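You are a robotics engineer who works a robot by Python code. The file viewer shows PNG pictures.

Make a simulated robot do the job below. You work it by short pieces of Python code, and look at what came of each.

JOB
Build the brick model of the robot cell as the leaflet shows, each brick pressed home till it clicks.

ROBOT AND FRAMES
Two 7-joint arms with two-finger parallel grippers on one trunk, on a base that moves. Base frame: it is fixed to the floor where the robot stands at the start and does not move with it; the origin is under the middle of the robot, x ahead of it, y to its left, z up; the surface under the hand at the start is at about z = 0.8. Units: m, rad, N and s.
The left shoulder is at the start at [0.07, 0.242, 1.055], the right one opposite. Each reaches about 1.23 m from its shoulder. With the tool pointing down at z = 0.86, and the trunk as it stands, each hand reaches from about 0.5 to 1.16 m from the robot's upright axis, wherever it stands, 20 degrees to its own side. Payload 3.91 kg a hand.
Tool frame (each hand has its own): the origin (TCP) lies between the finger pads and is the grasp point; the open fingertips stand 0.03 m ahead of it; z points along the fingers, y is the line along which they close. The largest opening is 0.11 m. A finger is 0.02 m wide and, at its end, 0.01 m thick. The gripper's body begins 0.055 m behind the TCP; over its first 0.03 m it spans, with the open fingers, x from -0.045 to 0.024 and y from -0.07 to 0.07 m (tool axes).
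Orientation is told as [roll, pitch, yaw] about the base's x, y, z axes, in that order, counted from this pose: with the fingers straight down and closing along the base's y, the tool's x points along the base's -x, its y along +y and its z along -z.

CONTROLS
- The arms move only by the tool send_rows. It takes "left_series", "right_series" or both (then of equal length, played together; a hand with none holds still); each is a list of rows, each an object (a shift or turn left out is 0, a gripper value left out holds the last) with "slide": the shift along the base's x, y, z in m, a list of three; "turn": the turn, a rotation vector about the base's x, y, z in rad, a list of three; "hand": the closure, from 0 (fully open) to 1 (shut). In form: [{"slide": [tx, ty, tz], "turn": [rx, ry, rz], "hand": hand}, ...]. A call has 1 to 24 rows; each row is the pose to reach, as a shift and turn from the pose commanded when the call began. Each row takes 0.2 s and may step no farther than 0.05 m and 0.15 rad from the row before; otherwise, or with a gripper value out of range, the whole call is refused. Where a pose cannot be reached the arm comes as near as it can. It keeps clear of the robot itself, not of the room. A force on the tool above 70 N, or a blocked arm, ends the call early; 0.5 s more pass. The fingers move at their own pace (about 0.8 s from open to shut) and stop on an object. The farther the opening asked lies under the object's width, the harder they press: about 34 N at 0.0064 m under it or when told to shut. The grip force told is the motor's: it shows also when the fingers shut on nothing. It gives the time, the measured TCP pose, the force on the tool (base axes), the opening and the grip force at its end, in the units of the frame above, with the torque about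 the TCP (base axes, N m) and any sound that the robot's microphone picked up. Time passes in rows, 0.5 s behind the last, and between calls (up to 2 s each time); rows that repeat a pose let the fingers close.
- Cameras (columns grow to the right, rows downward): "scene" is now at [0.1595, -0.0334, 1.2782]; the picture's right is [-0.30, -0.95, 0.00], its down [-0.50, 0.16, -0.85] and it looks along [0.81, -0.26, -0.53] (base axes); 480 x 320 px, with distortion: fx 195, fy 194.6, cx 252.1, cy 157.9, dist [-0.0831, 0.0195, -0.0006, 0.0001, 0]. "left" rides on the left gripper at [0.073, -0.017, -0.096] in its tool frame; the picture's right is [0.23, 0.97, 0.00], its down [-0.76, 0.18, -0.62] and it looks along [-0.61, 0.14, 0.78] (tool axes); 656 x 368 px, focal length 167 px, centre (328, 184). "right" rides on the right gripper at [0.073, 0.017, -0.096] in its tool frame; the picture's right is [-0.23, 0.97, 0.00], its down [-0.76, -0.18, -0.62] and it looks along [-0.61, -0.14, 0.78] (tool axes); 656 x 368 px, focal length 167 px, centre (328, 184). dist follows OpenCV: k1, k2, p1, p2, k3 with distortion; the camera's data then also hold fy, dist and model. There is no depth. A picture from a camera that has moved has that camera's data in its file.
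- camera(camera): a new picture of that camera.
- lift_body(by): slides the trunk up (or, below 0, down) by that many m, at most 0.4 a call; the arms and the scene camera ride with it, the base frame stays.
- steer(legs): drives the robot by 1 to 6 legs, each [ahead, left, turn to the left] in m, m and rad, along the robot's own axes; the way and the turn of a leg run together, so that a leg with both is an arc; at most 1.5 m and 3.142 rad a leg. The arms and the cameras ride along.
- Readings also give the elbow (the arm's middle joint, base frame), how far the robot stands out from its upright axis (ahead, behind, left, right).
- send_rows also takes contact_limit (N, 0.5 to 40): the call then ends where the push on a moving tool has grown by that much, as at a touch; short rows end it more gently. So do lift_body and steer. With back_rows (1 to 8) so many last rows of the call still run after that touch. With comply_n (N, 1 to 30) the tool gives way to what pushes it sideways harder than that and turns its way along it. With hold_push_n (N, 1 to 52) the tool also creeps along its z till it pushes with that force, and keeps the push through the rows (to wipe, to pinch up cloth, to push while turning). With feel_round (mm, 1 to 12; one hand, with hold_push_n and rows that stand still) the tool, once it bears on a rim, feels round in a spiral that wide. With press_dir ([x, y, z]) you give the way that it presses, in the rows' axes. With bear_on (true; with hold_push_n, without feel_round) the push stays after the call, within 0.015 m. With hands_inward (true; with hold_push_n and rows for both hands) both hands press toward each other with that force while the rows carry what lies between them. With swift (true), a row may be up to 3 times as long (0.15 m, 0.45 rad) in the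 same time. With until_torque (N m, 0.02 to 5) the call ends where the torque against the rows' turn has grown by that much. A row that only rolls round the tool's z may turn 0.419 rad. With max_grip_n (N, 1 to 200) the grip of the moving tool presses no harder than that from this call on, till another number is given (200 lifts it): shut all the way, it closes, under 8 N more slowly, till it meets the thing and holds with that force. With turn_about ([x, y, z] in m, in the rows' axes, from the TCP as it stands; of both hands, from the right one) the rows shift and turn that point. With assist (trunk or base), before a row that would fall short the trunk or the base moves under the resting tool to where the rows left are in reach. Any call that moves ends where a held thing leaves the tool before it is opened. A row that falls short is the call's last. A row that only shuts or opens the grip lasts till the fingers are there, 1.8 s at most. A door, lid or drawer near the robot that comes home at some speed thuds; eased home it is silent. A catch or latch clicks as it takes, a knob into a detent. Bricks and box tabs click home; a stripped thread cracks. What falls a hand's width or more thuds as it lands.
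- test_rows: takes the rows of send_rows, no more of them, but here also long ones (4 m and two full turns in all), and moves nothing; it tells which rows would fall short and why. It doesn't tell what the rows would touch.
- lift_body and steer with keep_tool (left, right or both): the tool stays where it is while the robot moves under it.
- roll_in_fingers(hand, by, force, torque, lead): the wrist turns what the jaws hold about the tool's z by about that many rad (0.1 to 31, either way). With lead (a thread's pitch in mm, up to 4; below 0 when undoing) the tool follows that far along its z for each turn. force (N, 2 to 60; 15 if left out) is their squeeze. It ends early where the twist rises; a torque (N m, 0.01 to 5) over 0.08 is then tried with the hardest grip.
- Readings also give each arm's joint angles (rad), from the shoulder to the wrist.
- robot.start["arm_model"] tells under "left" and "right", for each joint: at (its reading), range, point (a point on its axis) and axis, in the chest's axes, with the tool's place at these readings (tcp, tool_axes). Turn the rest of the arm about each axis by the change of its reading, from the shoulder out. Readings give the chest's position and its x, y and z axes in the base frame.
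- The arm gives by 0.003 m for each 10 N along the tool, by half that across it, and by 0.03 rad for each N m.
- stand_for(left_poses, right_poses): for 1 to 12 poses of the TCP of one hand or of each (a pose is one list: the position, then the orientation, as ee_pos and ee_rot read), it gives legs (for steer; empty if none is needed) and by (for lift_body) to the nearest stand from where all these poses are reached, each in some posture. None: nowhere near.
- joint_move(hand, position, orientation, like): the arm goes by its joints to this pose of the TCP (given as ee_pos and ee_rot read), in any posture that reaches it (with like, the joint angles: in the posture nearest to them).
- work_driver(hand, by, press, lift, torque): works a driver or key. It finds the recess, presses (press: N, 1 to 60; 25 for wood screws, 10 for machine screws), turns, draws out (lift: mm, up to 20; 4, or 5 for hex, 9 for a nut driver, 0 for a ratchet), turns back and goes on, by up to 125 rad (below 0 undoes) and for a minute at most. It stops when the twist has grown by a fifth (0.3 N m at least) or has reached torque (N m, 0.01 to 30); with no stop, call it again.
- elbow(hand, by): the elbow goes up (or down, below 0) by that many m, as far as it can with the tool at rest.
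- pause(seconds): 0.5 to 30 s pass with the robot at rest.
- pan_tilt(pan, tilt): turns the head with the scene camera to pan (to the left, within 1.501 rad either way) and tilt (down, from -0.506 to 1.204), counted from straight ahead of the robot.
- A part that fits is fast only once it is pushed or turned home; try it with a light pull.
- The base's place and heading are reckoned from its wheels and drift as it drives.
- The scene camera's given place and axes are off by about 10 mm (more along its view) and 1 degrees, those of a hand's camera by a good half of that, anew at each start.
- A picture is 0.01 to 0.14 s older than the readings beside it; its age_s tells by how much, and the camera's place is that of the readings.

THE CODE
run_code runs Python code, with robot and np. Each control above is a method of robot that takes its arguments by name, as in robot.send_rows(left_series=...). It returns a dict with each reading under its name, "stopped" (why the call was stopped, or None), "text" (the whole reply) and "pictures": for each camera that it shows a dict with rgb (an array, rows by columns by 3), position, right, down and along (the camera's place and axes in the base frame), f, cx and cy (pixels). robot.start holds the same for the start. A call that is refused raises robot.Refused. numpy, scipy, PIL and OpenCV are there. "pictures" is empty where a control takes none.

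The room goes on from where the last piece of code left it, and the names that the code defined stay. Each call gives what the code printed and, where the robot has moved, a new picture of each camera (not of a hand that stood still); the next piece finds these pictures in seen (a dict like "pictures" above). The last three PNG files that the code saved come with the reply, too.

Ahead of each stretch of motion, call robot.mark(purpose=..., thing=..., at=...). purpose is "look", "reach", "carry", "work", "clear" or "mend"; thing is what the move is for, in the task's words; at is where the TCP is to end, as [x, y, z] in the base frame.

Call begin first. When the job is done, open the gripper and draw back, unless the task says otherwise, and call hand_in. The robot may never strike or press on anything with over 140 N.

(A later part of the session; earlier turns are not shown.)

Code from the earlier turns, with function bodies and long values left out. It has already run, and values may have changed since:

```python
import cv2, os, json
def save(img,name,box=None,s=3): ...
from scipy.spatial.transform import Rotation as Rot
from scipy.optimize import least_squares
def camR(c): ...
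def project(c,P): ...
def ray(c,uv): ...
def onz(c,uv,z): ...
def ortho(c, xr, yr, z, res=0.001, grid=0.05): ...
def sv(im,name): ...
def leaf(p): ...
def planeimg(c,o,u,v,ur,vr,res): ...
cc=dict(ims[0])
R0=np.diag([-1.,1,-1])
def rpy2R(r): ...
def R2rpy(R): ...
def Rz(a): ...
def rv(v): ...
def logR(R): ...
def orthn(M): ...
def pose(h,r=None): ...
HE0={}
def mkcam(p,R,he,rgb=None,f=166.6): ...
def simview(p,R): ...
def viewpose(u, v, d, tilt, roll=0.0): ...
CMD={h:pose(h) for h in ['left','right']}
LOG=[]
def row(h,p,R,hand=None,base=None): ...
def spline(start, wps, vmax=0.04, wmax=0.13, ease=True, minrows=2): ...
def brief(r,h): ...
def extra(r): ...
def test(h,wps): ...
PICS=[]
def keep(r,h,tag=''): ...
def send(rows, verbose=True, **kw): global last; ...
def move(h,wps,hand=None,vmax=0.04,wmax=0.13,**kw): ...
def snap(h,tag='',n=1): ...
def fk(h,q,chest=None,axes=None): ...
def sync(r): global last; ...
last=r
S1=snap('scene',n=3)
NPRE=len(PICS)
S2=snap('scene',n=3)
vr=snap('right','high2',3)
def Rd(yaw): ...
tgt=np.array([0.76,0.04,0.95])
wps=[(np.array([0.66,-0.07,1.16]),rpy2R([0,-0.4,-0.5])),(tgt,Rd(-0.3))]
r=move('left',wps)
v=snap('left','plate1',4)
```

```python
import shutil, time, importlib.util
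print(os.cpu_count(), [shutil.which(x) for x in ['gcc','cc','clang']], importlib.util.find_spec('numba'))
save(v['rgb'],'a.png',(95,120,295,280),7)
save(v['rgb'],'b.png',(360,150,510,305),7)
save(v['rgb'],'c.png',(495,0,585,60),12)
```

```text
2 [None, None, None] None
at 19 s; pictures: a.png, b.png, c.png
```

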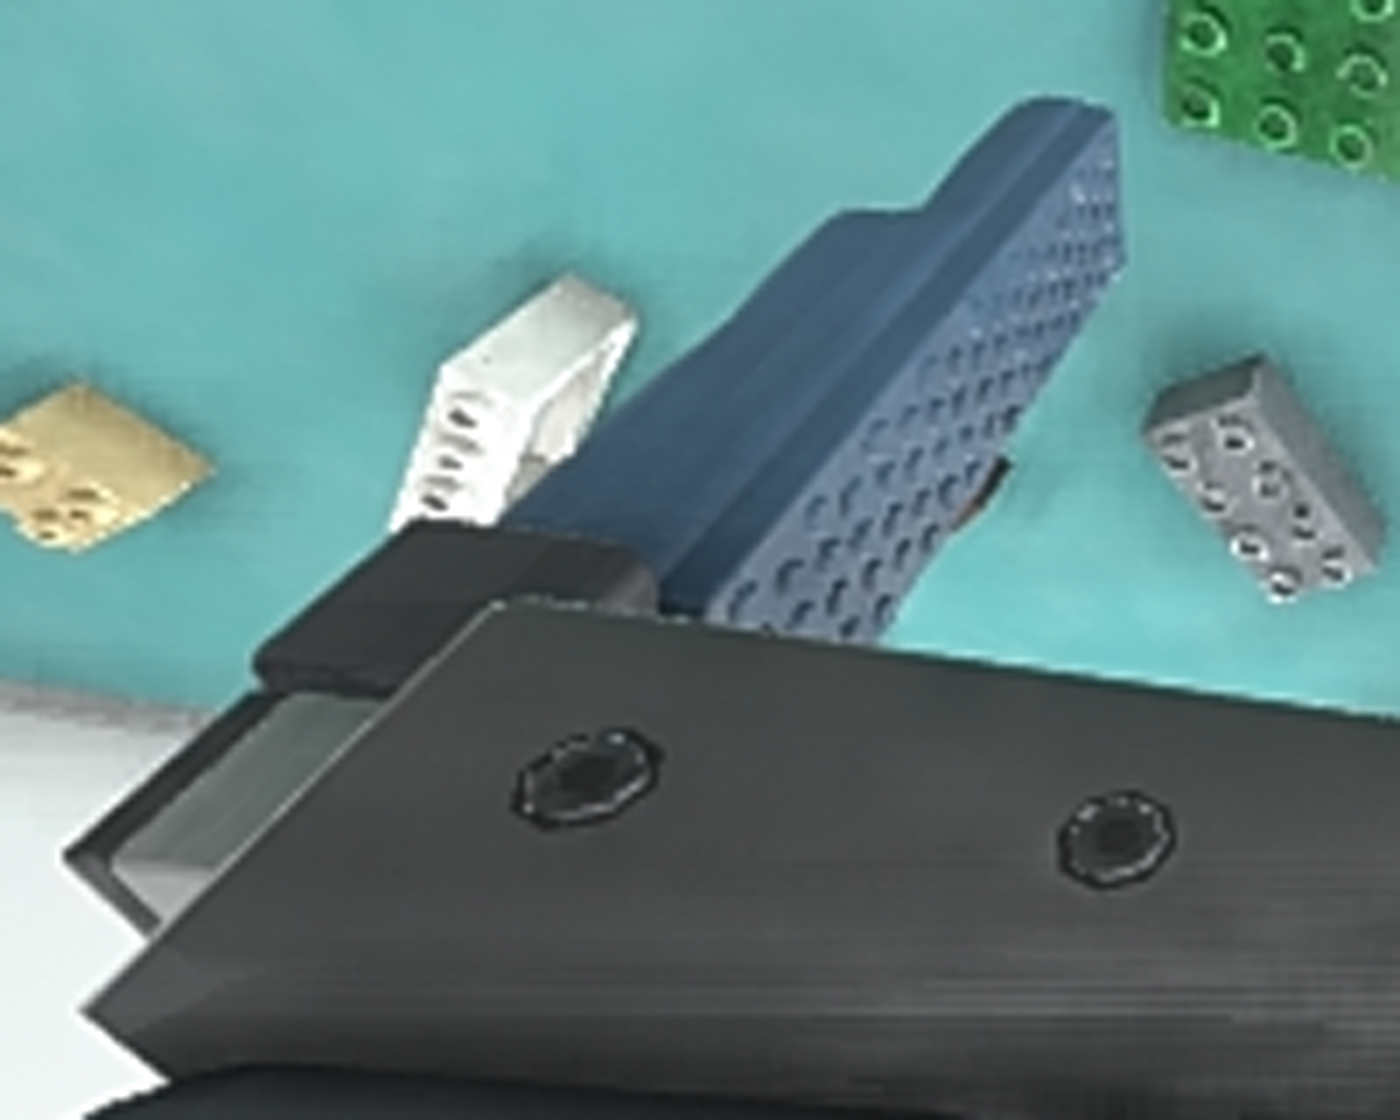

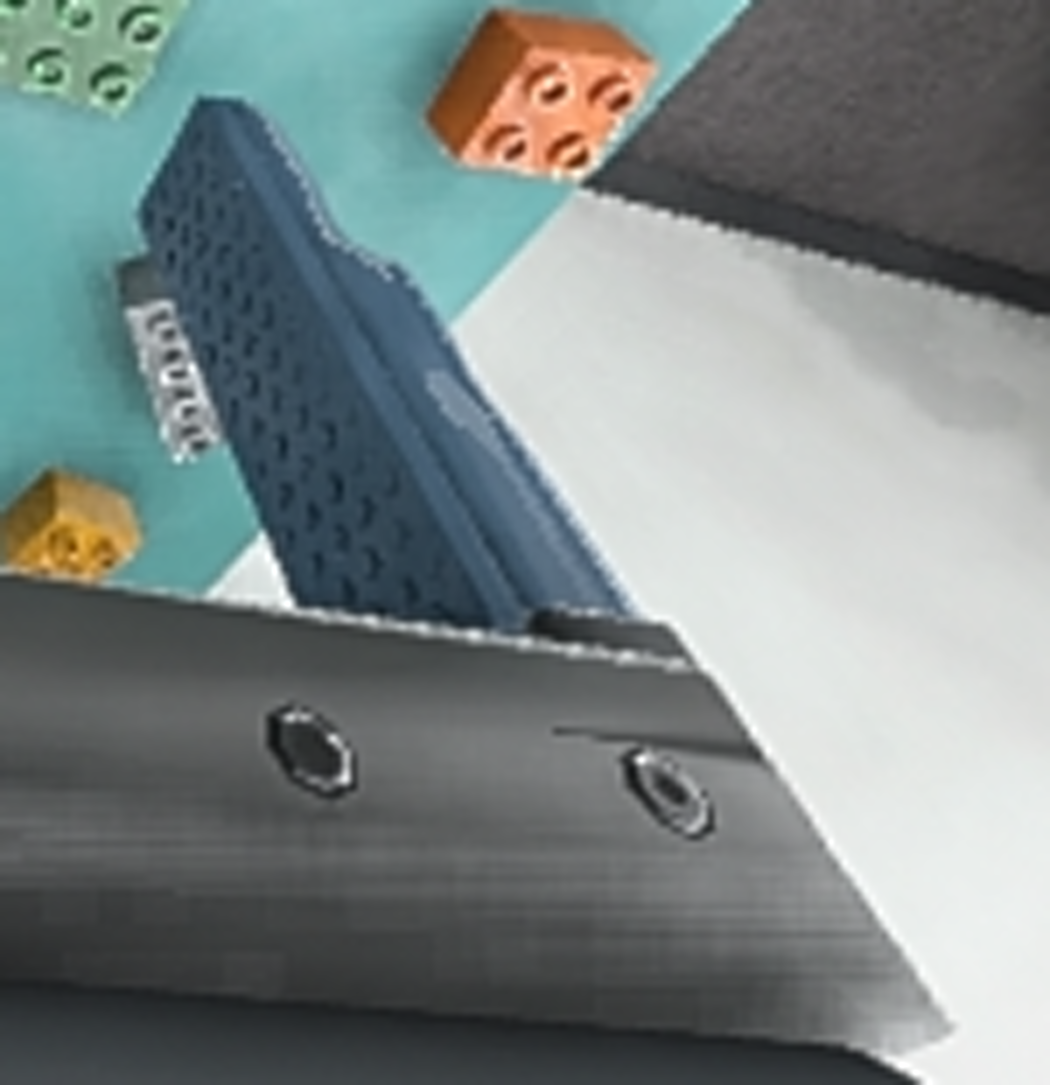

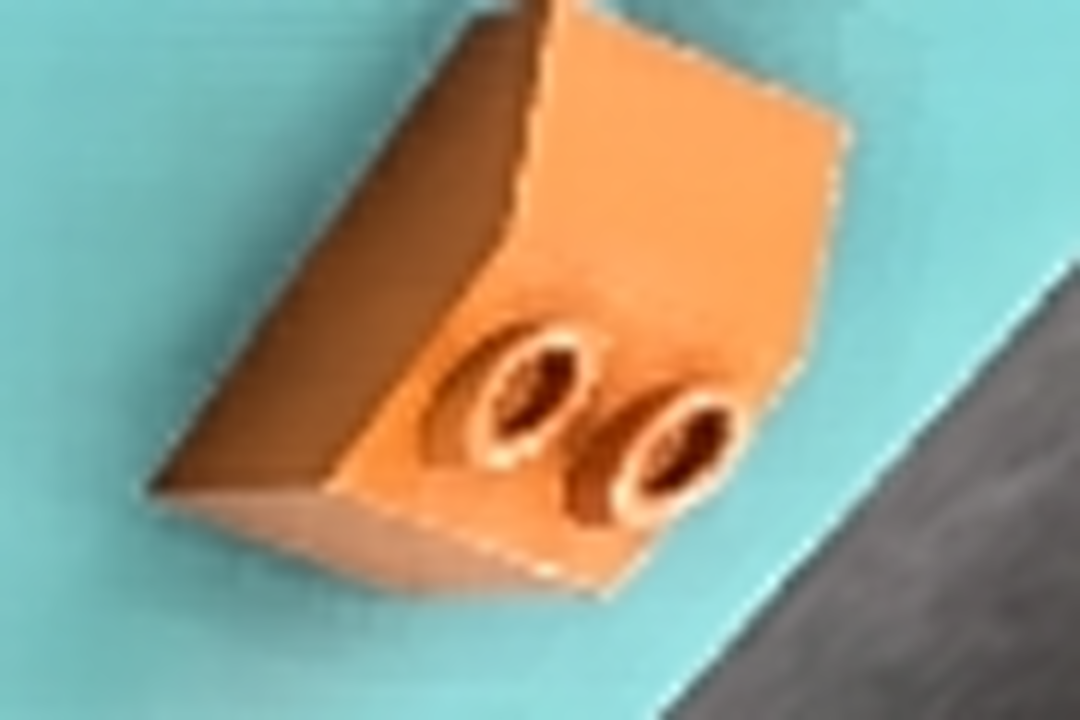

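```python
import scipy.sparse as sp
G=dict(pitch=0.016,ro=0.0047,ri=0.0032,hs=0.0045,gap=0.0002,sig=0.55)
BH=0.0192
def part(nx,ny,H=BH,kind='box'): return dict(nx=nx,ny=ny,H=H,kind=kind)
def T_(R=None,t=(0,0,0)):
    T=np.eye(4); T[:3,:3]=np.eye(3) if R is None else R; T[:3,3]=t; return T
def Txy(x,y,z,yaw): return T_(Rz(yaw),(x,y,z))
inv=np.linalg.inv
def corners(P,top=True):
    a=P['nx']*0.008; b=P['ny']*0.008; H=P['H']+(G['hs'] if top else 0)
    return np.array([[x,y,z] for x in(-a,a) for y in(-b,b) for z in(0,H)])
def tp(T,X): return np.asarray(X)@T[:3,:3].T+T[:3,3]
FOC=166.6; CX=327.5; CY=183.5
def proj(X): 
    X=np.asarray(X); z=np.maximum(X[...,2],1e-3)
    return np.stack([FOC*X[...,0]/z+CX,FOC*X[...,1]/z+CY],-1)
NC=15  # classes: 0 top,1-4 sides,5 stud top,6 stud wall,7 inner wall,8 floor,9 slope,10 pane,11 sill,12/13 jambs,14 spare
def cast(P,o,d):
    # o (3,), d (N,3) in part frame -> t, class, two shading coordinates
    f=np.float32; o=o.astype(f); N=len(d)
    a=P['nx']*0.008-G['gap']/2; b=P['ny']*0.008-G['gap']/2; H=P['H']
    dd=np.where(np.abs(d)<1e-7,f(1e-7),d); iv=1/dd
    lo=np.array([-a,-b,0],f); hi=np.array([a,b,H],f)
    t1=(lo-o)*iv; t2=(hi-o)*iv
    tn=np.minimum(t1,t2); tx=np.maximum(t1,t2)
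    tin=np.maximum(np.maximum(tn[:,0],tn[:,1]),tn[:,2]); tout=np.minimum(np.minimum(tx[:,0],tx[:,1]),tx[:,2])
    cl=np.where(tin==tn[:,2],0,np.where(tin==tn[:,0],np.where(dd[:,0]<0,1,2),np.where(dd[:,1]<0,3,4))).astype(np.int8)
    if P['kind']=='slope':   # falls toward +x
        lip=P.get('lip',0.0035); n=np.array([(H-lip)/a,0,1],f); den=dd@n; ts=(H-o@n)/np.where(np.abs(den)<1e-7,1e-7,den)
        m=(den<0)&(ts>tin); tin=np.where(m,ts,tin); cl[m]=9; tout=np.where(den>0,np.minimum(tout,ts),tout)
    hit=(tin<tout)&(tin>0)
    t=np.where(hit,tin,np.inf).astype(f)
    X=o+np.where(hit,tin,0)[:,None]*d
    if P['kind']=='window':
        w=P.get('w',(0.004,0.0055,0.0055,0.001)); wa=a-w[0]; z0=w[1]; z1=H-w[2]
        m=np.flatnonzero(hit&(cl>=3)&(cl<=4)&(np.abs(X[:,0])<wa)&(X[:,2]>z0)&(X[:,2]<z1))
        if len(m):
            q=dd[m]; tp_=(-np.sign(q[:,1])*w[3]-o[1])/q[:,1]; tz=(z0-o[2])/q[:,2]; tj=(np.sign(q[:,0])*wa-o[0])/q[:,0]
            k=np.argmin([tp_,tz,tj],0); t[m]=np.min([tp_,tz,tj],0); cl[m]=np.where(k==0,10,np.where(k==1,11,np.where(q[:,0]>0,12,13))); X[m]=o+t[m,None]*q
    s1=np.where((cl==1)|(cl==2),X[:,1]/b,X[:,0]/a); s2=np.where((cl==0)|(cl==9)|(cl==11),X[:,1]/b,2*X[:,2]/H-1)
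    # studs
    hs=G['hs']; ta=(H+hs-o[2])*iv[:,2]; tb=(H-o[2])*iv[:,2]
    Ax=o[0]+ta*d[:,0]; Ay=o[1]+ta*d[:,1]; Bx=o[0]+tb*d[:,0]; By=o[1]+tb*d[:,1]
    m=np.flatnonzero((ta>0)&(np.minimum(Ax,Bx)<a)&(np.maximum(Ax,Bx)>-a)&(np.minimum(Ay,By)<b)&(np.maximum(Ay,By)>-b))
    if len(m):
        Ax,Ay,Bx,By,ta,tb=Ax[m],Ay[m],Bx[m],By[m],ta[m],tb[m]; ex=Bx-Ax; ey=By-Ay; ee=ex*ex+ey*ey+1e-14
        nxs=P['nx']-(1 if P['kind']=='slope' else 0)
        for (qx,qy) in ((Bx,By),(Ax,Ay)):
            cx=(np.clip(np.floor(qx/0.016+P['nx']/2),0,nxs-1)+0.5-P['nx']/2)*0.016
            cy=(np.clip(np.floor(qy/0.016+P['ny']/2),0,P['ny']-1)+0.5-P['ny']/2)*0.016
            ux=Ax-cx; uy=Ay-cy; r2=ux*ux+uy*uy; ue=ux*ex+uy*ey
            top=(r2<=G['ro']**2)&(r2>G['ri']**2); inn=r2<=G['ri']**2
            D=ue*ue-ee*(r2-G['ro']**2); so=(-ue-np.sqrt(np.maximum(D,0)))/ee; wall=(r2>G['ro']**2)&(D>0)&(so>0)&(so<1)
            si=(-ue+np.sqrt(np.maximum(ue*ue-ee*(r2-G['ri']**2),0)))/ee
            s=np.where(top,0,np.where(inn,np.minimum(si,0.999),so)); c=np.where(top,5,np.where(inn,np.where(si<1,7,8),6))
            tt=ta+s*(tb-ta); ok=(top|inn|wall)&(tt<t[m]); i=m[ok]
            t[i]=tt[ok]; cl[i]=c[ok]; rr=np.where((c==5)|(c==6),G['ro'],G['ri'])
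            w_=(c==6)|(c==7)
            s1[i]=np.where(w_,(ux+s*ex)/rr,cx/a)[ok]; s2[i]=np.where(w_,(uy+s*ey)/rr,cy/b)[ok]
    return t,cl,s1,s2
_rc={}
def rays(roi,ss):
    k=(roi,ss,FOC,CX,CY)
    if k not in _rc:
        if len(_rc)>6: _rc.clear()
        u=roi[0]-0.5+(np.arange((roi[2]-roi[0])*ss)+0.5)/ss; v=roi[1]-0.5+(np.arange((roi[3]-roi[1])*ss)+0.5)/ss
        U,V=np.meshgrid(u,v); rng=np.random.default_rng(0)
        U=U+(((np.arange(U.shape[0])%ss)+0.5)/ss-0.5)[:,None]/ss; V=V-(((np.arange(U.shape[1])%ss)+0.5)/ss-0.5)[None,:]/ss
        _rc[k]=np.stack([(U-CX)/FOC,(V-CY)/FOC,np.ones_like(U)],-1).astype(np.float32)
    return _rc[k]
def render(items,roi,ss=3,base=None,id0=0):
    # items: [(part,T_cam_part)]
    D=rays(roi,ss); h,w=D.shape[:2]
    if base is None: t=np.full((h,w),np.inf,np.float32); L=np.full((h,w),-1,np.int32); S1=np.zeros((h,w),np.float32); S2=S1.copy()
    else: t,L,S1,S2=[x.copy() for x in base]
    for k,(P,T) in enumerate(items):
        q=proj(tp(T,corners(P)))
        x0=int(max(0,(q[:,0].min()-roi[0])*ss-1)); x1=int(min(w,(q[:,0].max()-roi[0]+1)*ss+1)); y0=int(max(0,(q[:,1].min()-roi[1])*ss-1)); y1=int(min(h,(q[:,1].max()-roi[1]+1)*ss+1))
        if x1<=x0 or y1<=y0: continue
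        sl=(slice(y0,y1),slice(x0,x1)); sh=(y1-y0,x1-x0)
        d=D[sl].reshape(-1,3)@T[:3,:3].astype(np.float32); o=-T[:3,:3].T@T[:3,3]
        tt,cl,s1,s2=[x.reshape(sh) for x in cast(P,o,d)]
        m=tt<t[sl]; t[sl][m]=tt[m]; L[sl][m]=cl[m].astype(np.int32)+NC*(k+id0); S1[sl][m]=s1[m]; S2[sl][m]=s2[m]
    return t,L,S1,S2
HE={h:T_(HE0[h][1],HE0[h][0]) for h in HE0}   # camera in tool
def Ttool(v): return T_(v['R'],v['p'])
def Tcam(v): return Ttool(v)@HE[v['h']]
BODY={'left':np.array([(0,368),(0,300),(100,275),(100,238),(128,210),(150,190),(185,194),(190,205),(450,235),(470,250),(502,298),(656,368)]),
      'right':np.array([(0,368),(160,300),(186,258),(200,238),(225,238),(455,208),(462,200),(492,198),(512,222),(532,272),(656,330),(656,368)])}
def gripmask(v,dil=2):
    m=np.zeros((368,656),np.uint8); cv2.fillPoly(m,[BODY[v['h']]],1); Ti=inv(HE[v['h']]); w=v['open']/2
    for s in(-1,1):
        for (z0,z1,th) in[(0.0305,0.0,0.0105),(0.006,-0.058,0.017)]:
            X=np.array([[x,s*(w+y),z] for x in(-0.0105,0.0105) for y in(0,th) for z in(z0,z1)])
            cv2.fillConvexPoly(m,cv2.convexHull((proj(tp(Ti,X))*16).round().astype(np.int32)),1,shift=4)
        X=np.array([[x,s*(w+y),z] for x in(-0.012,0.014) for y in(0.0,0.02) for z in(-0.05,-0.06)])
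        cv2.fillConvexPoly(m,cv2.convexHull((proj(tp(Ti,X))*16).round().astype(np.int32)),1,shift=4)
    return cv2.dilate(m,np.ones((2*dil+1,2*dil+1),np.uint8))>0 if dil else m>0
def dT(x): return T_(rv(x[3:6]),x[:3])
def fit(v,items,Tc,dof=(0,1,5),static=(),iters=6,ss=3,margin=7,extra_mask=None,only=None,coarse=True,hp=4.0,verbose=False,roi=None,usemask=True):
    # items: [(part,T_group_part)] moved rigidly; Tc: group in camera; dof in the group's frame; static: [(part,T_cam_part)]
    Tc=Tc.copy()
    if roi is None:
        q=np.vstack([proj(tp(Tc@T,corners(P))) for P,T in (items if only is None else [items[i] for i in only])])
        roi=(int(max(1,q[:,0].min()-margin)),int(max(1,q[:,1].min()-margin)),int(min(655,q[:,0].max()+margin)),int(min(367,q[:,1].max()+margin)))
    sl=(slice(roi[1],roi[3]),slice(roi[0],roi[2])); img=v['rgb'][sl].astype(np.float32); h,w=img.shape[:2]
    valid=~gripmask(v)[sl] if usemask else np.ones((h,w),bool)
    if extra_mask is not None: valid&=~extra_mask[sl]
    base=render(static,roi,ss,id0=len(items)) if len(static) else None
    def down(x): return cv2.resize(x,(w,h),interpolation=cv2.INTER_AREA)
    def rend(T): return render([(P,T@Tp) for P,Tp in items],roi,ss,base)
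    size=max(np.abs(np.vstack([tp(T,corners(P)) for P,T in items])[:,:2]).max(),0.02); dist=np.linalg.norm(Tc[:3,3])
    sched=([2.5,1.5,1.0] if coarse else [])+[0.5]*iters
    for it,bl in enumerate(sched):
        t,L,S1,S2=rend(Tc)
        own=down(((L>=0)&(L<NC*len(items))).astype(np.float32))
        near=cv2.dilate((own>0).astype(np.uint8),cv2.getStructuringElement(cv2.MORPH_ELLIPSE,(2*margin-3,2*margin-3)))>0
        M=(valid&near).astype(np.float32)
        nb=cv2.GaussianBlur(M,(0,0),bl)+1e-6; nh=cv2.GaussianBlur(M,(0,0),max(hp,bl*4))+1e-6; idx=M>0
        def filt(x,psf=True):
            if psf: x=cv2.GaussianBlur(x,(0,0),G['sig'])
            if x.ndim==3: return (cv2.GaussianBlur(x*M[...,None],(0,0),bl)/nb[...,None]-0.9*cv2.GaussianBlur(x*M[...,None],(0,0),max(hp,bl*4))/nh[...,None])[idx]
            return (cv2.GaussianBlur(x*M,(0,0),bl)/nb-0.9*cv2.GaussianBlur(x*M,(0,0),max(hp,bl*4))/nh)[idx]
        labs,cnt=np.unique(L[L>=0],return_counts=True); keys=[]; F=[]
        pix=((np.arange(h*ss)//ss)[:,None]*w+(np.arange(w*ss)//ss)[None,:])
        for l,n in zip(labs,cnt):
            m=L==l; pm=pix[m]
            for j,wt in enumerate((None,S1,S2)):
                if j and (n<30*ss*ss or bl>1.2): continue
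                keys.append((l,j)); F.append(filt((np.bincount(pm,None if wt is None else wt[m],h*w).reshape(h,w)/ss**2).astype(np.float32)))
        bg=down((L<0).astype(np.float32)); yy,xx=np.mgrid[-1:1:h*1j,-1:1:w*1j].astype(np.float32)
        halo=cv2.GaussianBlur(1-bg,(0,0),4.0)
        BG=[np.ones_like(bg),xx,yy,halo]
        F+= [filt(bg*x) for x in BG]
        A=np.array(F).T.astype(np.float64); y=filt(img,False).astype(np.float64); W=np.ones(len(y))
        for rep in range(2):
            AW=A*W[:,None]; N=AW.T@A; N+=np.eye(len(N))*1e-4; col=np.linalg.solve(N,AW.T@y); res=y-A@col
            e=np.linalg.norm(res,axis=1); sc=np.median(e)*2+1e-6; 
            if rep==0: W=1/np.maximum(1,e/sc)
        tab=np.zeros((3,NC*(len(items)+len(static))+1,3),np.float32)
        have=np.zeros(tab.shape[1],bool)
        for (l,j),c_ in zip(keys,col): tab[j,l]=c_; have[l]=True
        for l in np.flatnonzero(~have[:-1]):
            sib=[k for k in labs if k//NC==l//NC]
            if sib: tab[0,l]=np.mean(tab[0,sib],0)
        bgim=sum(x[...,None]*c_ for x,c_ in zip(BG,col[len(keys):])).astype(np.float32)
        def synth(r_):
            _,L,S1,S2=r_
            return down(tab[0][L]+tab[1][L]*S1[...,None]+tab[2][L]*S2[...,None])+down((L<0).astype(np.float32))[...,None]*bgim
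        if not len(dof): break
        J=[]
        for k in dof:
            st=(0.25*dist/FOC*max(1,bl))*(1 if k<3 else 1/size); x=np.zeros(6); x[k]=st
            Jk=filt(synth(rend(Tc@dT(x)))-synth(rend(Tc@dT(-x)))).astype(np.float64)/(2*st)
            Jk=Jk-A@np.linalg.solve(N,AW.T@Jk); J.append((Jk*np.sqrt(W)[:,None]).ravel())
        J=np.array(J).T; rr=(res*np.sqrt(W)[:,None]).ravel(); Hs=J.T@J
        x=np.zeros(6); x[list(dof)]=np.linalg.solve(Hs+np.diag(np.diag(Hs))*1e-7,J.T@rr)
        mv=np.linalg.norm(x[:3])+np.linalg.norm(x[3:])*size; lim=3*bl*dist/FOC
        if mv>lim*2: x*=lim*2/mv
        Tc=Tc@dT(x)
        if verbose: print(it,bl,(x*1000).round(2),np.sqrt((res**2).mean()).round(2))
        if bl==0.5 and mv<3e-5: break
    out=dict(T=Tc,rms=np.sqrt((res**2).mean()),rel=np.sqrt((res**2).sum()/((y-y.mean(0))**2).sum()),roi=roi,syn=cv2.GaussianBlur(synth(rend(Tc)),(0,0),G['sig']),img=img,M=M,L=rend(Tc)[1],ss=ss)
    if len(dof): out['H']=Hs/(rr**2).mean()/12; out['sd']=np.sqrt(np.diag(inv(out['H']))); out['dof']=dof; out['last']=mv
    return out
def show(f,name=None,S=None):
    img=f['img']; h,w=img.shape[:2]; S=S or int(max(1,min(12,750//w,800//h)))
    up=lambda x:cv2.resize(np.clip(x,0,255).astype(np.uint8),None,fx=S,fy=S,interpolation=cv2.INTER_CUBIC)
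    a=up(img); b=a.copy()
    L=cv2.resize(f['L'].astype(np.float32),(w*S,h*S),interpolation=cv2.INTER_NEAREST)
    e=(L!=np.roll(L,1,0))|(L!=np.roll(L,1,1)); b[e]=(255,0,0)
    m=cv2.resize(f['M'],(w*S,h*S),interpolation=cv2.INTER_NEAREST)<0.5; b[m]=(b[m]*0.6).astype(np.uint8)
    o=np.hstack([a,b])
    if name: sv(o,name)
    return o
def wire(v,items,name=None,box=None,S=4,col=(255,0,0)):
    # items in the camera frame
    box=box or (0,0,656,368); im=cv2.resize(v['rgb'][box[1]:box[3],box[0]:box[2]],None,fx=S,fy=S,interpolation=cv2.INTER_CUBIC)
    L=render(items,tuple(box),S)[1]; e=(L!=np.roll(L,1,0))|(L!=np.roll(L,1,1)); im[e]=col
    if name: sv(im,name)
    return im
PL=part(12,8,0.0064)
pp=np.array([[427,125],[1217,411],[985,831],[409,688]])/5+[180,0]-0.4
obj=np.array([[0.096,-0.064,0.0064],[-0.096,-0.064,0.0064],[-0.096,0.064,0.0064],[0.096,0.064,0.0064]])
K=np.array([[FOC,0,CX],[0,FOC,CY],[0,0,1]])
ok,rr,tt=cv2.solvePnP(obj,pp,K,None); T0=T_(rv(rr.ravel()),tt.ravel())
t0=time.time(); f=fit(v,[(PL,np.eye(4))],T0,dof=(0,1,2,3,4,5),verbose=True); print(time.time()-t0,f['sd']*1000,f['rel'])
Tw=Tcam(v)@f['T']; print(Tw.round(4),Rot.from_matrix(Tw[:3,:3]).as_euler('xyz'))
show(f,'a.png')
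print(proj(tp(inv(HE['left']),[[0.01,-0.0551,0.03],[-0.01,-0.0551,0.03],[0.01,0.0551,0.03],[-0.01,0.0551,0.03]])))
```

```text
0 2.5 [  1.01  -0.27   1.64 -15.94  19.19   6.76] 5.17
1 1.5 [-0.15 -0.21  0.17  6.09 -5.52 -5.35] 5.83
2 1.0 [-0.67  0.17  0.    2.81  0.05 -0.2 ] 6.28
3 0.5 [-0.15 -0.09  0.23  2.61 -1.96  0.82] 10.48
4 0.5 [-0.02 -0.01  0.1   1.76 -1.34 -0.27] 10.2
5 0.5 [ 0.   -0.01  0.06  0.72 -1.44 -0.23] 10.18
6 0.5 [ 0.01 -0.01  0.05  0.57 -0.92 -0.23] 10.16
7 0.5 [ 0.01 -0.01  0.04  0.63 -0.83 -0.18] 10.16
8 0.5 [-0.    0.    0.02  0.61 -0.33 -0.02] 10.15
12.891631841659546 [0.0206817  0.02076132 0.04510555 0.62887323 0.55718481 0.24425003] 0.603337159403137
[[-0.3316  0.9434  0.002   0.7525]
 [-0.9434 -0.3316  0.0013  0.0497]
 [ 0.0019 -0.0014  1.      0.8016]
 [ 0.      0.      0.      1.    ]] [-1.41869880e-03 -1.92879665e-03 -1.90882557e+00]
[[261.49768808 135.33570672]
 [261.71293699 157.16259487]
 [390.29031142 162.97319252]
 [380.67857889 180.50124321]]
at 19 s; pictures: a.png
```

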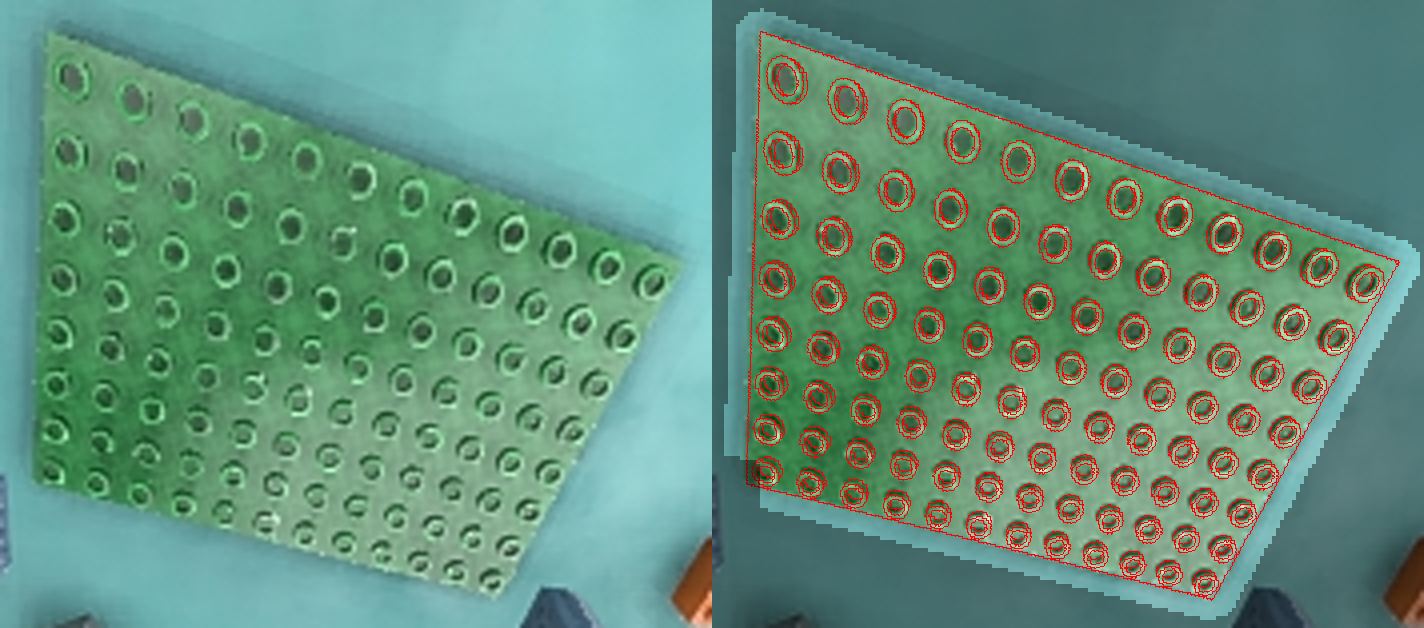

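```python
Tpl=f['T']
def sc():
    g=fit(v,[(PL,np.eye(4))],Tpl,dof=(0,1,2),iters=3,coarse=False,roi=(258,20,430,120)); return round(g['rms'],3)
for key,vals in [('sig',[0.3,0.45,0.55]),('hs',[0.003,0.0035,0.004,0.0045,0.005]),('ro',[0.0044,0.0047,0.005]),('ri',[0.0028,0.0031,0.0034])]:
    res=[]
    for x in vals: G[key]=x; res.append(sc())
    G[key]=vals[int(np.argmin(res))]; print(key,list(zip(vals,res)))
```

```text
sig [(0.3, np.float64(9.523)), (0.45, np.float64(9.542)), (0.55, np.float64(9.733))]
hs [(0.003, np.float64(9.745)), (0.0035, np.float64(9.515)), (0.004, np.float64(9.449)), (0.0045, np.float64(9.523)), (0.005, np.float64(9.547))]
ro [(0.0044, np.float64(9.382)), (0.0047, np.float64(9.449)), (0.005, np.float64(10.087))]
ri [(0.0028, np.float64(9.435)), (0.0031, np.float64(9.275)), (0.0034, np.float64(9.647))]
at 19 s; pictures: none, as the robot has not moved
```

```python
G.update(hs=0.0042,ro=0.00455,ri=0.00305,sig=0.4)
for i,p_ in enumerate(PICS): print(i,p_['h'],p_['tag'],p_['p'])
save(PICS[1]['rgb'],'c.png',(200,125,470,260),5)
OBS=[]
TPL=Tw.copy()
outs=[]
for i,shift in [(7,(0,0,0)),(0,(0,0,0)),(1,(0,0,0)),(4,(0,0,0)),(6,(0,0,0))]:
    w=PICS[i]
    T0=inv(Tcam(w))@TPL
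    outs.append(wire(w,[(PL,T0)],box=(lambda q:(int(max(0,q[:,0].min()-15)),int(max(0,q[:,1].min()-15)),int(min(656,q[:,0].max()+15)),int(q[:,1].max()+15)))(proj(tp(T0,corners(PL)))),S=4))
def tile(ims,name,W=1600):
    rows=[];cur=[];x=0
    for im in ims:
        if x+im.shape[1]>W and cur: rows.append(cur);cur=[];x=0
        cur.append(im);x+=im.shape[1]
    rows.append(cur); W=max(sum(i.shape[1] for i in r) for r in rows); o=[]
    for r in rows:
        H=max(i.shape[0] for i in r); a=np.zeros((H,W,3),np.uint8); x=0
        for i in r: a[:i.shape[0],x:x+i.shape[1]]=i; x+=i.shape[1]
        o.append(a)
    sv(np.vstack(o),name)
tile(outs[1:],'a.png',1200)
```

```text
0 left start [0.6284 0.1278 1.0664]
1 right start [ 0.7202 -0.4325  1.0455]
2 left leaf1 [ 0.5449 -0.2597  1.0532]
3 left leaf2 [ 0.4166 -0.3245  0.9334]
4 right high [ 0.7202 -0.4329  1.3751]
5 left high [ 0.4181 -0.3245  1.263 ]
6 right high2 [ 0.7207 -0.4314  1.3755]
7 left plate1 [0.7605 0.0391 0.9508]
at 19 s; pictures: c.png, a.png
```

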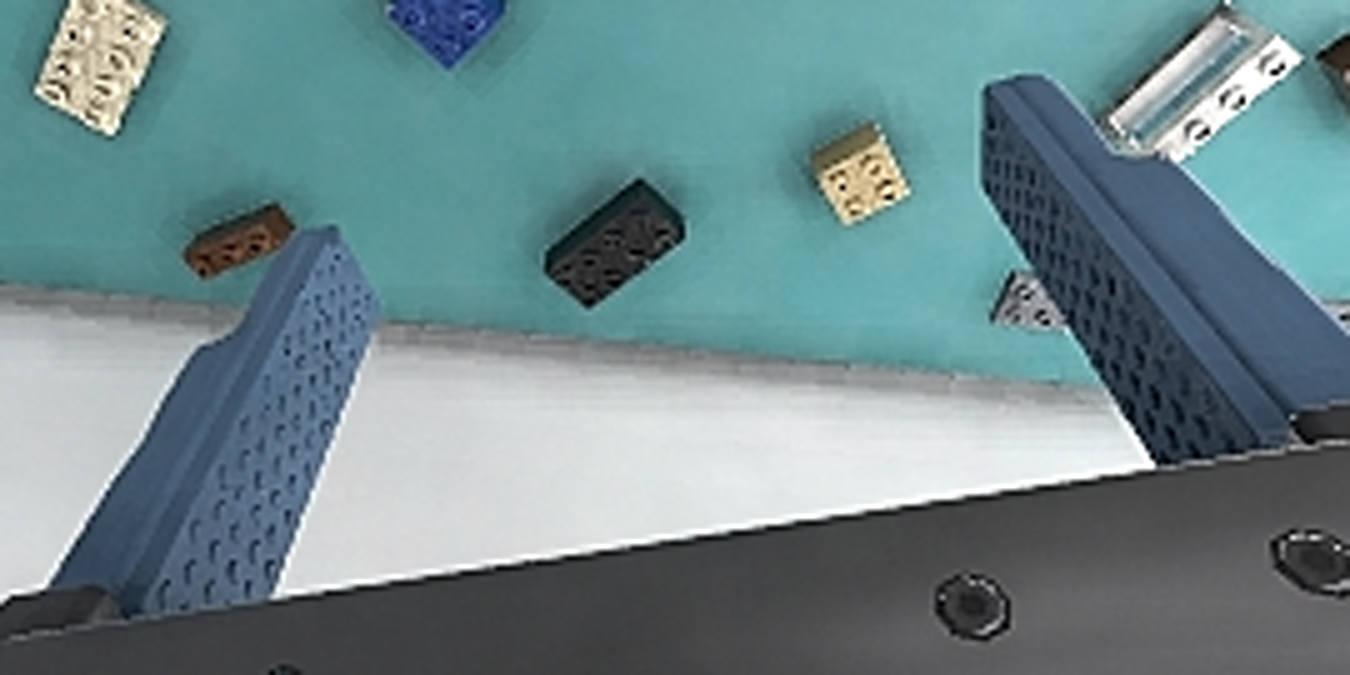

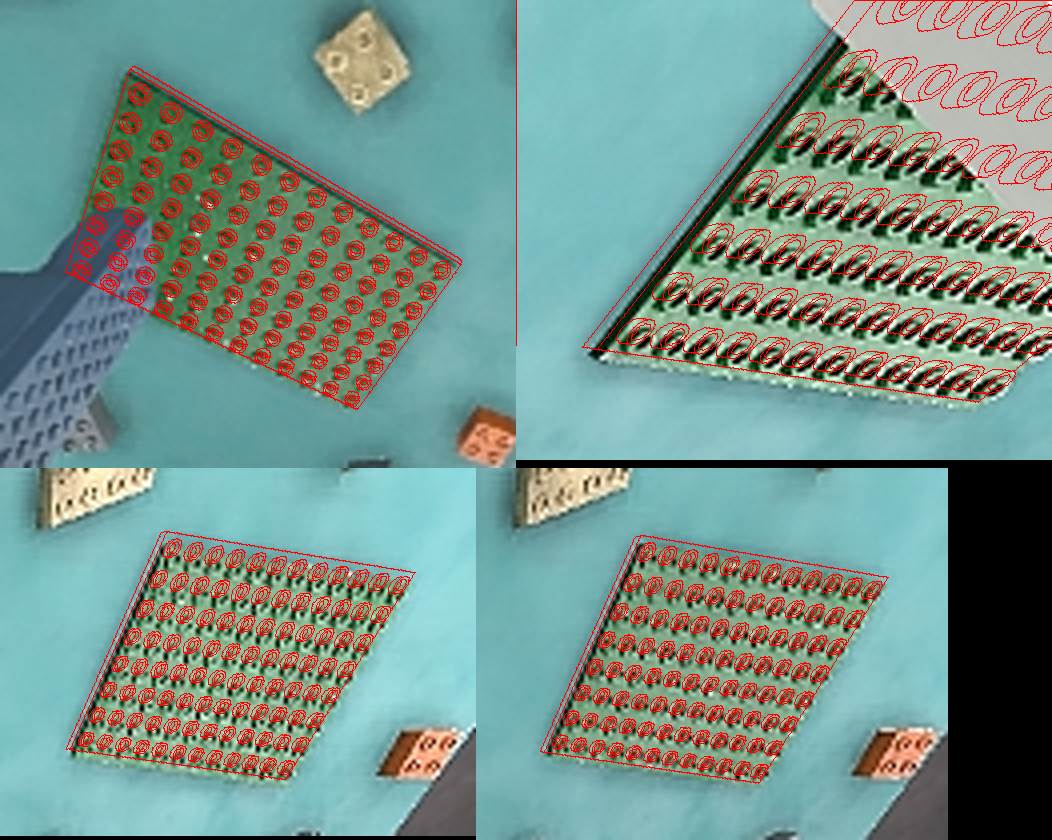

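```python
OBS=[]
def addobs(i,name,f):
    OBS.append(dict(i=i,name=name,T=f['T'],H=f['H'],dof=list(f['dof'])))
ALL=(0,1,2,3,4,5)
for i in [7,0,4,6,1]:
    w=PICS[i]; em=None
    if i==1:
        em=np.zeros((368,656),np.uint8); cv2.fillPoly(em,[np.array([(590,0),(600,13),(656,64),(656,0)])],1); em=em>0
    T0=inv(Tcam(w))@TPL
    f=fit(w,[(PL,np.eye(4))],T0,dof=(0,1,5),iters=1,extra_mask=em)
    f=fit(w,[(PL,np.eye(4))],f['T'],dof=ALL,iters=10,coarse=False,extra_mask=em)
    Tw=Tcam(w)@f['T']; print(i,Tw[:3,3].round(4),Rot.from_matrix(Tw[:3,:3]).as_euler('xyz').round(4),(f['sd']*1000).round(2),round(f['rel'],2),f['last'])
    addobs(i,'plate0',f)
FING={'left':np.array([(253.2,135.6),(255.3,157.0),(388.2,163.9),(379.3,179.6)]),'right':np.array([(266.6,170.2),(275.8,185.2),(396.2,142.6),(396.2,162.6)])}
FP=np.array([[0.01,-0.055,0.03],[-0.01,-0.055,0.03],[0.01,0.055,0.03],[-0.01,0.055,0.03]])
print(proj(tp(inv(HE['right']),FP)))
```

```text
7 [0.7524 0.0497 0.8017] [-4.0000e-04 -5.7000e-03 -1.9094e+00] [0.02 0.02 0.03 0.46 0.44 0.19] 0.56 1.648483625348655e-05
0 [0.7553 0.0473 0.8024] [ 1.8000e-03 -1.1400e-02 -1.9145e+00] [0.04 0.05 0.08 0.8  0.84 0.51] 0.47 8.397270432198145e-05
4 [0.7594 0.0531 0.8003] [ 0.0044 -0.0065 -1.9048] [0.09 0.05 0.11 1.   0.72 0.56] 0.44 0.00011659796729875515
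6 [0.7571 0.0542 0.7999] [ 0.0059 -0.0068 -1.9038] [0.09 0.05 0.11 1.01 0.72 0.54] 0.45 0.00021443084390411783
1 [0.7577 0.0537 0.7999] [ 0.0052 -0.0076 -1.9049] [0.08 0.02 0.06 0.54 0.3  0.29] 0.36 0.00034425114339019865
[[261.80276739 162.65100041]
 [271.62683404 180.32929954]
 [391.25219779 135.51575926]
 [391.08783909 157.47364237]]
at 19 s; pictures: none, as the robot has not moved
```

```python
HEn={h:T_(HE0[h][1],HE0[h][0]) for h in HE0}
ZT=0.8
def log6(T): return np.r_[T[:3,3],logR(T[:3,:3])]
def calib(wf=1.0,sp_=0.0004,sr_=0.002,verbose=True):
    global ZT
    names=sorted({o['name'] for o in OBS}); views=sorted({o['i'] for o in OBS})
    O0={}
    for n in names:
        o=[o for o in OBS if o['name']==n][-1]; Tw=Tcam(PICS[o['i']])@o['T']; O0[n]=np.array([Tw[0,3],Tw[1,3],np.arctan2(Tw[1,0],Tw[0,0])])
    def unpack(x):
        he={'left':T_(rv(x[3:6])@HEn['left'][:3,:3],HEn['left'][:3,3]+x[0:3]),'right':T_(rv(x[9:12])@HEn['right'][:3,:3],HEn['right'][:3,3]+x[6:9])}
        z=0.8+x[12]; D=Txy(x[13],x[14],0,x[15]); tilt=x[16:18]; k=18
        ob={n:Txy(O0[n][0]+x[k+3*j],O0[n][1]+x[k+3*j+1],z,O0[n][2]+x[k+3*j+2]) for j,n in enumerate(names)}; k+=3*len(names)
        vp={i:x[k+6*j:k+6*j+6] for j,i in enumerate(views)}
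        return he,z,D,tilt,ob,vp
    for o in OBS:
        if 'W' not in o:
            C=inv(o['H'])*4+np.diag([0.00005**2 if k<3 else 0.0005**2 for k in o['dof']]); o['W']=np.linalg.cholesky(inv(C)).T
    def res(x):
        he,z,D,tilt,ob,vp=unpack(x); r=[x[0:3]/0.005,x[3:6]/0.01,x[6:9]/0.005,x[9:12]/0.01,x[13:16]/0.005,tilt/0.0005]
        for i in views: r+= [vp[i][:3]/sp_,vp[i][3:]/sr_]
        for o in OBS:
            w=PICS[o['i']]; Tt=Ttool(w)@dT(vp[o['i']])
            if o['i']<NPRE: Tt=D@Tt
            r.append(o['W']@log6(inv(o['T'])@inv(Tt@he[w['h']])@ob[o['name']])[o['dof']])
        for h in FING: r.append(wf*(proj(tp(inv(he[h]),FP))-FING[h]).ravel()/1.0)
        return np.concatenate(r)
    x0=np.zeros(18+3*len(names)+6*len(views))
    s=least_squares(res,x0,x_scale=0.001,loss='soft_l1',f_scale=2.0)
    he,z,D,tilt,ob,vp=unpack(s.x); sd=np.sqrt(np.diag(np.linalg.pinv(s.jac.T@s.jac)))
    if verbose:
        print('cost',s.cost.round(1),'n',len(s.fun)-len(x0))
        for nm,a in [('L',slice(0,6)),('R',slice(6,12)),('z',slice(12,13)),('drift',slice(13,16))]: print(nm,(s.x[a]*1000).round(2),'+-',(sd[a]*1000).round(2))
        print('fingers',s.fun[-16:].round(1)/wf)
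        if verbose>1:
            for i in views: print(i,PICS[i]['h'],PICS[i]['tag'],(vp[i]*1000).round(2))
    return he,z,ob,D
he,z,ob,D=calib(verbose=2); print(ob['plate0'])
he_,z_,ob_,D_=calib(wf=0.001)
```

```text
cost 15.8 n 42
L [-0.79  3.19  3.26 -7.12 -1.37  1.38] +- [0.65 0.55 0.82 1.77 1.68 2.43]
R [ 4.2  -3.31  4.09 -6.99  2.63  8.03] +- [0.64 0.48 0.79 1.35 1.4  2.09]
z [-1.09] +- [0.81]
drift [-1.84 -0.1   1.87] +- [0.6  1.42 1.73]
fingers [ 1.6 -0.7  0.4  0.4 -0.8 -1.2 -1.4  1.  -0.6 -0.4 -0.1  1.8  0.5 -0.8
  0.1  0.8]
0 left start [-0.05 -0.29 -0.01 -1.04 -0.63 -0.95]
1 right start [-0.04  0.61  0.4  -1.26 -0.42  0.43]
4 right high [ 0.1  -0.22 -0.02  0.7   0.49 -0.05]
6 right high2 [-0.01 -0.31 -0.13  0.08  0.02 -0.05]
7 left plate1 [ 0.08  0.29 -0.2   0.86  0.67  0.78]
[[-0.33427915  0.94247411  0.          0.75484576]
 [-0.94247411 -0.33427915 -0.          0.05422533]
 [-0.          0.          1.          0.79891427]
 [ 0.          0.          0.          1.        ]]
cost 7.7 n 42
L [ 3.56  2.3  -0.67 -7.39 -1.19 -1.93] +- [3.56 3.07 3.56 1.83 1.67 6.35]
R [ 7.06 -3.59  0.61 -7.43  2.73  5.08] +- [3.06 3.13 3.56 1.36 1.42 6.36]
z [2.69] +- [3.56]
drift [-2.02  0.22  2.11] +- [0.95 1.48 1.78]
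fingers [ 0.  0.  0.  0. -0.  0. -0.  0.  0. -0.  0.  0. -0.  0. -0.  0.]
at 19 s; pictures: none, as the robot has not moved
```

```python
HE.update(he); ZT=z; TPL=ob['plate0']; DR=D
def Tcam(v):
    T=Ttool(v)@HE[v['h']]
    return DR@T if any(v is w for w in PICS[:NPRE]) else T
PH=0.0064
PARTS=dict(dgray=part(4,2),cream=part(4,2,PH),orange=part(2,2),slope=part(2,2,kind='slope'),blue=part(2,2),black=part(2,2),tanA=part(2,2),tanB=part(2,2),gold=part(2,2),tan4=part(4,2),
 brownA=part(3,1),brownB=part(3,1),grayA=part(4,2),grayB=part(4,2),winA=part(4,1,2*BH,'window'),winB=part(4,1,2*BH,'window'),winC=part(4,1,2*BH,'window'),winD=part(4,1,2*BH,'window'),beam=part(12,2,PH),black4=part(4,2))
init=dict(dgray=(1.05,-0.04,-17,6),cream=(0.735,-0.67,-45,1),orange=(0.845,0.215,-8,7),slope=(0.685,0.268,172,7),blue=(0.745,-0.52,30,1),black=(0.60,0.187,-3,0),tanA=(0.632,0.095,45,0),tanB=(0.858,-0.365,15,1),
 gold=(1.005,0.125,45,6),tan4=(0.617,-0.08,93,0),brownA=(0.865,-0.15,33,1),brownB=(0.828,-0.657,105,1),grayA=(0.885,-0.058,15,7),grayB=(0.925,0.15,22,1),winA=(0.548,0.087,87,0),winB=(0.845,-0.23,-47,6),winC=(0.98,0.045,42,6),winD=(1.095,0.11,60,6),beam=(0.988,-0.205,72,4),black4=(0.87,-0.483,-60,1))
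LOOSE={}; outs=[]
def xyyaw(T): return np.array([T[0,3],T[1,3],np.arctan2(T[1,0],T[0,0])])
I4=np.eye(4)
for n,(x,y,a,i) in init.items():
    w=PICS[i]; best=None
    for da in(-12,0,12):
        f=fit(w,[(PARTS[n],I4)],inv(Tcam(w))@Txy(x,y,ZT,np.radians(a+da)),iters=4,margin=8)
        if best is None or f['rel']<best['rel']: best=f
    LOOSE[n]=Tcam(w)@best['T']; q=xyyaw(LOOSE[n]); print(n,q[:2].round(4),np.degrees(q[2]).round(1),round(best['rel'],2))
    outs.append(show(best,S=max(2,int(190/max(best['img'].shape[:2])))))
tile(outs,'a.png',1500)
```

```text
dgray [ 1.0413 -0.0417] -15.2 0.39
cream [ 0.7256 -0.6649] -52.9 0.57
orange [0.8454 0.2178] -13.0 0.54
slope [0.6828 0.2692] 161.8 0.5
blue [ 0.7375 -0.515 ] 28.4 0.57
black [0.5965 0.1863] -8.0 0.51
tanA [0.6303 0.097 ] 48.0 0.42
tanB [ 0.8516 -0.3628] 19.5 0.4
gold [1.0059 0.1222] 59.7 0.66
tan4 [ 0.6152 -0.0734] 94.0 0.38
brownA [ 0.8605 -0.1507] 34.2 0.55
brownB [ 0.8288 -0.6555] 85.8 0.71
grayA [ 0.8811 -0.0592] 17.4 0.49
grayB [0.924  0.1509] 18.8 0.58
winA [0.5475 0.0918] 86.4 0.26
winB [ 0.8397 -0.2283] -46.4 0.43
winC [0.9756 0.0466] 38.1 0.49
winD [1.0922 0.1126] 60.3 0.74
beam [ 0.9827 -0.2058] 67.7 0.73
black4 [ 0.8629 -0.4799] -60.9 0.34
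at 19 s; pictures: a.png
```

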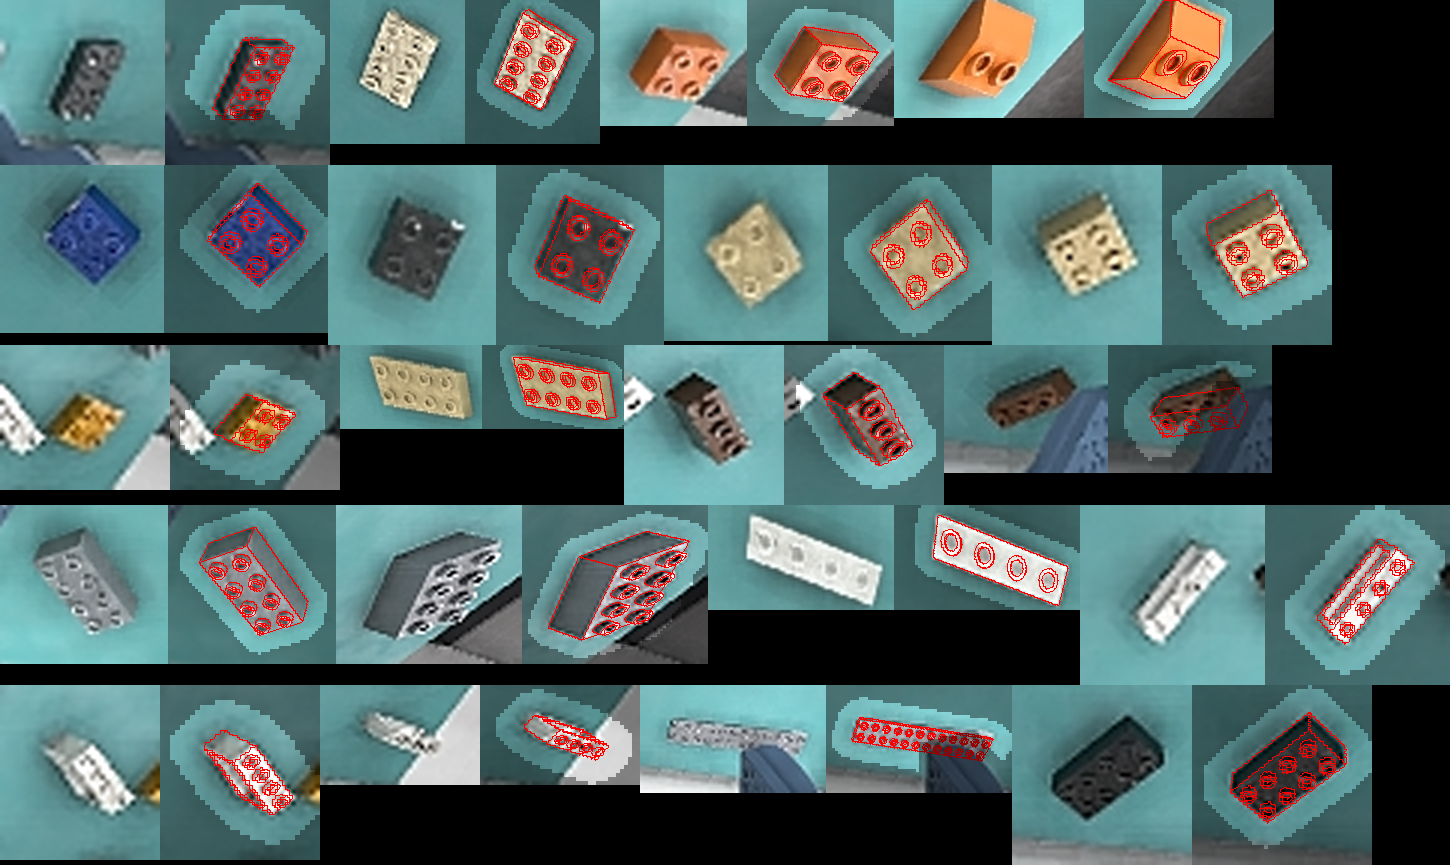

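```python
def vray(v,uv):
    uv=np.asarray(uv,float).reshape(-1,2); T=Tcam(v); d=np.c_[(uv-[CX,CY])/FOC,np.ones(len(uv))]@T[:3,:3].T; return T[:3,3],d
def vz(v,uv,z):
    o,d=vray(v,uv); return o+d*((z-o[2])/d[:,2])[:,None]
NW=TPL[:3,1].copy(); print(NW)
def vortho(v,xr,yr,z,res=0.001,T=None):
    xs=np.arange(xr[0],xr[1],res); ys=np.arange(yr[1],yr[0],-res); X,Y=np.meshgrid(xs,ys)
    Pw=np.stack([X,Y,np.full_like(X,z)],-1)
    uv=proj(tp(inv(Tcam(v))@(T if T is not None else I4),Pw)).astype(np.float32)
    return cv2.remap(v['rgb'],uv[...,0],uv[...,1],cv2.INTER_CUBIC)
TT=T_(TPL[:3,:3])   # table axes: x right, y away
def lab(im,yr,res,step):
    im=im.copy()
    for y in np.arange(yr[0],yr[1],step):
        r_=int(round((yr[1]-y)/res)); cv2.line(im,(0,r_),(25,r_),(255,0,0),1); cv2.line(im,(im.shape[1]-25,r_),(im.shape[1],r_),(255,0,0),1); cv2.putText(im,'%.2f'%y,(28,r_+4),0,0.4,(255,0,0),1)
    return im
tile([lab(vortho(PICS[1],(-0.6,0.5),(0.92,1.12),ZT,0.0008,TT),(0.92,1.12),0.0008,0.02),lab(vortho(PICS[7],(-1.9,-0.8),(0.9,1.3),0,0.0016,TT),(0.9,1.3),0.0016,0.04),lab(vortho(PICS[4],(-2.1,-1.0),(0.9,1.3),0,0.0016,TT),(0.9,1.3),0.0016,0.04)],'a.png',1400)
for n in ['dgray','beam','winD','black4','brownB']: print(n,(LOOSE[n][:3,3]@NW).round(3))
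save(cc['rgb'],'b.png',(60,30,180,180),7); save(cc['rgb'],'c.png',(280,40,360,135),10)
```

```text
[ 0.94247411 -0.33427915  0.        ]
dgray 0.995
beam 0.995
winD 0.992
black4 0.974
brownB 1.0
at 19 s; pictures: a.png, b.png, c.png
```

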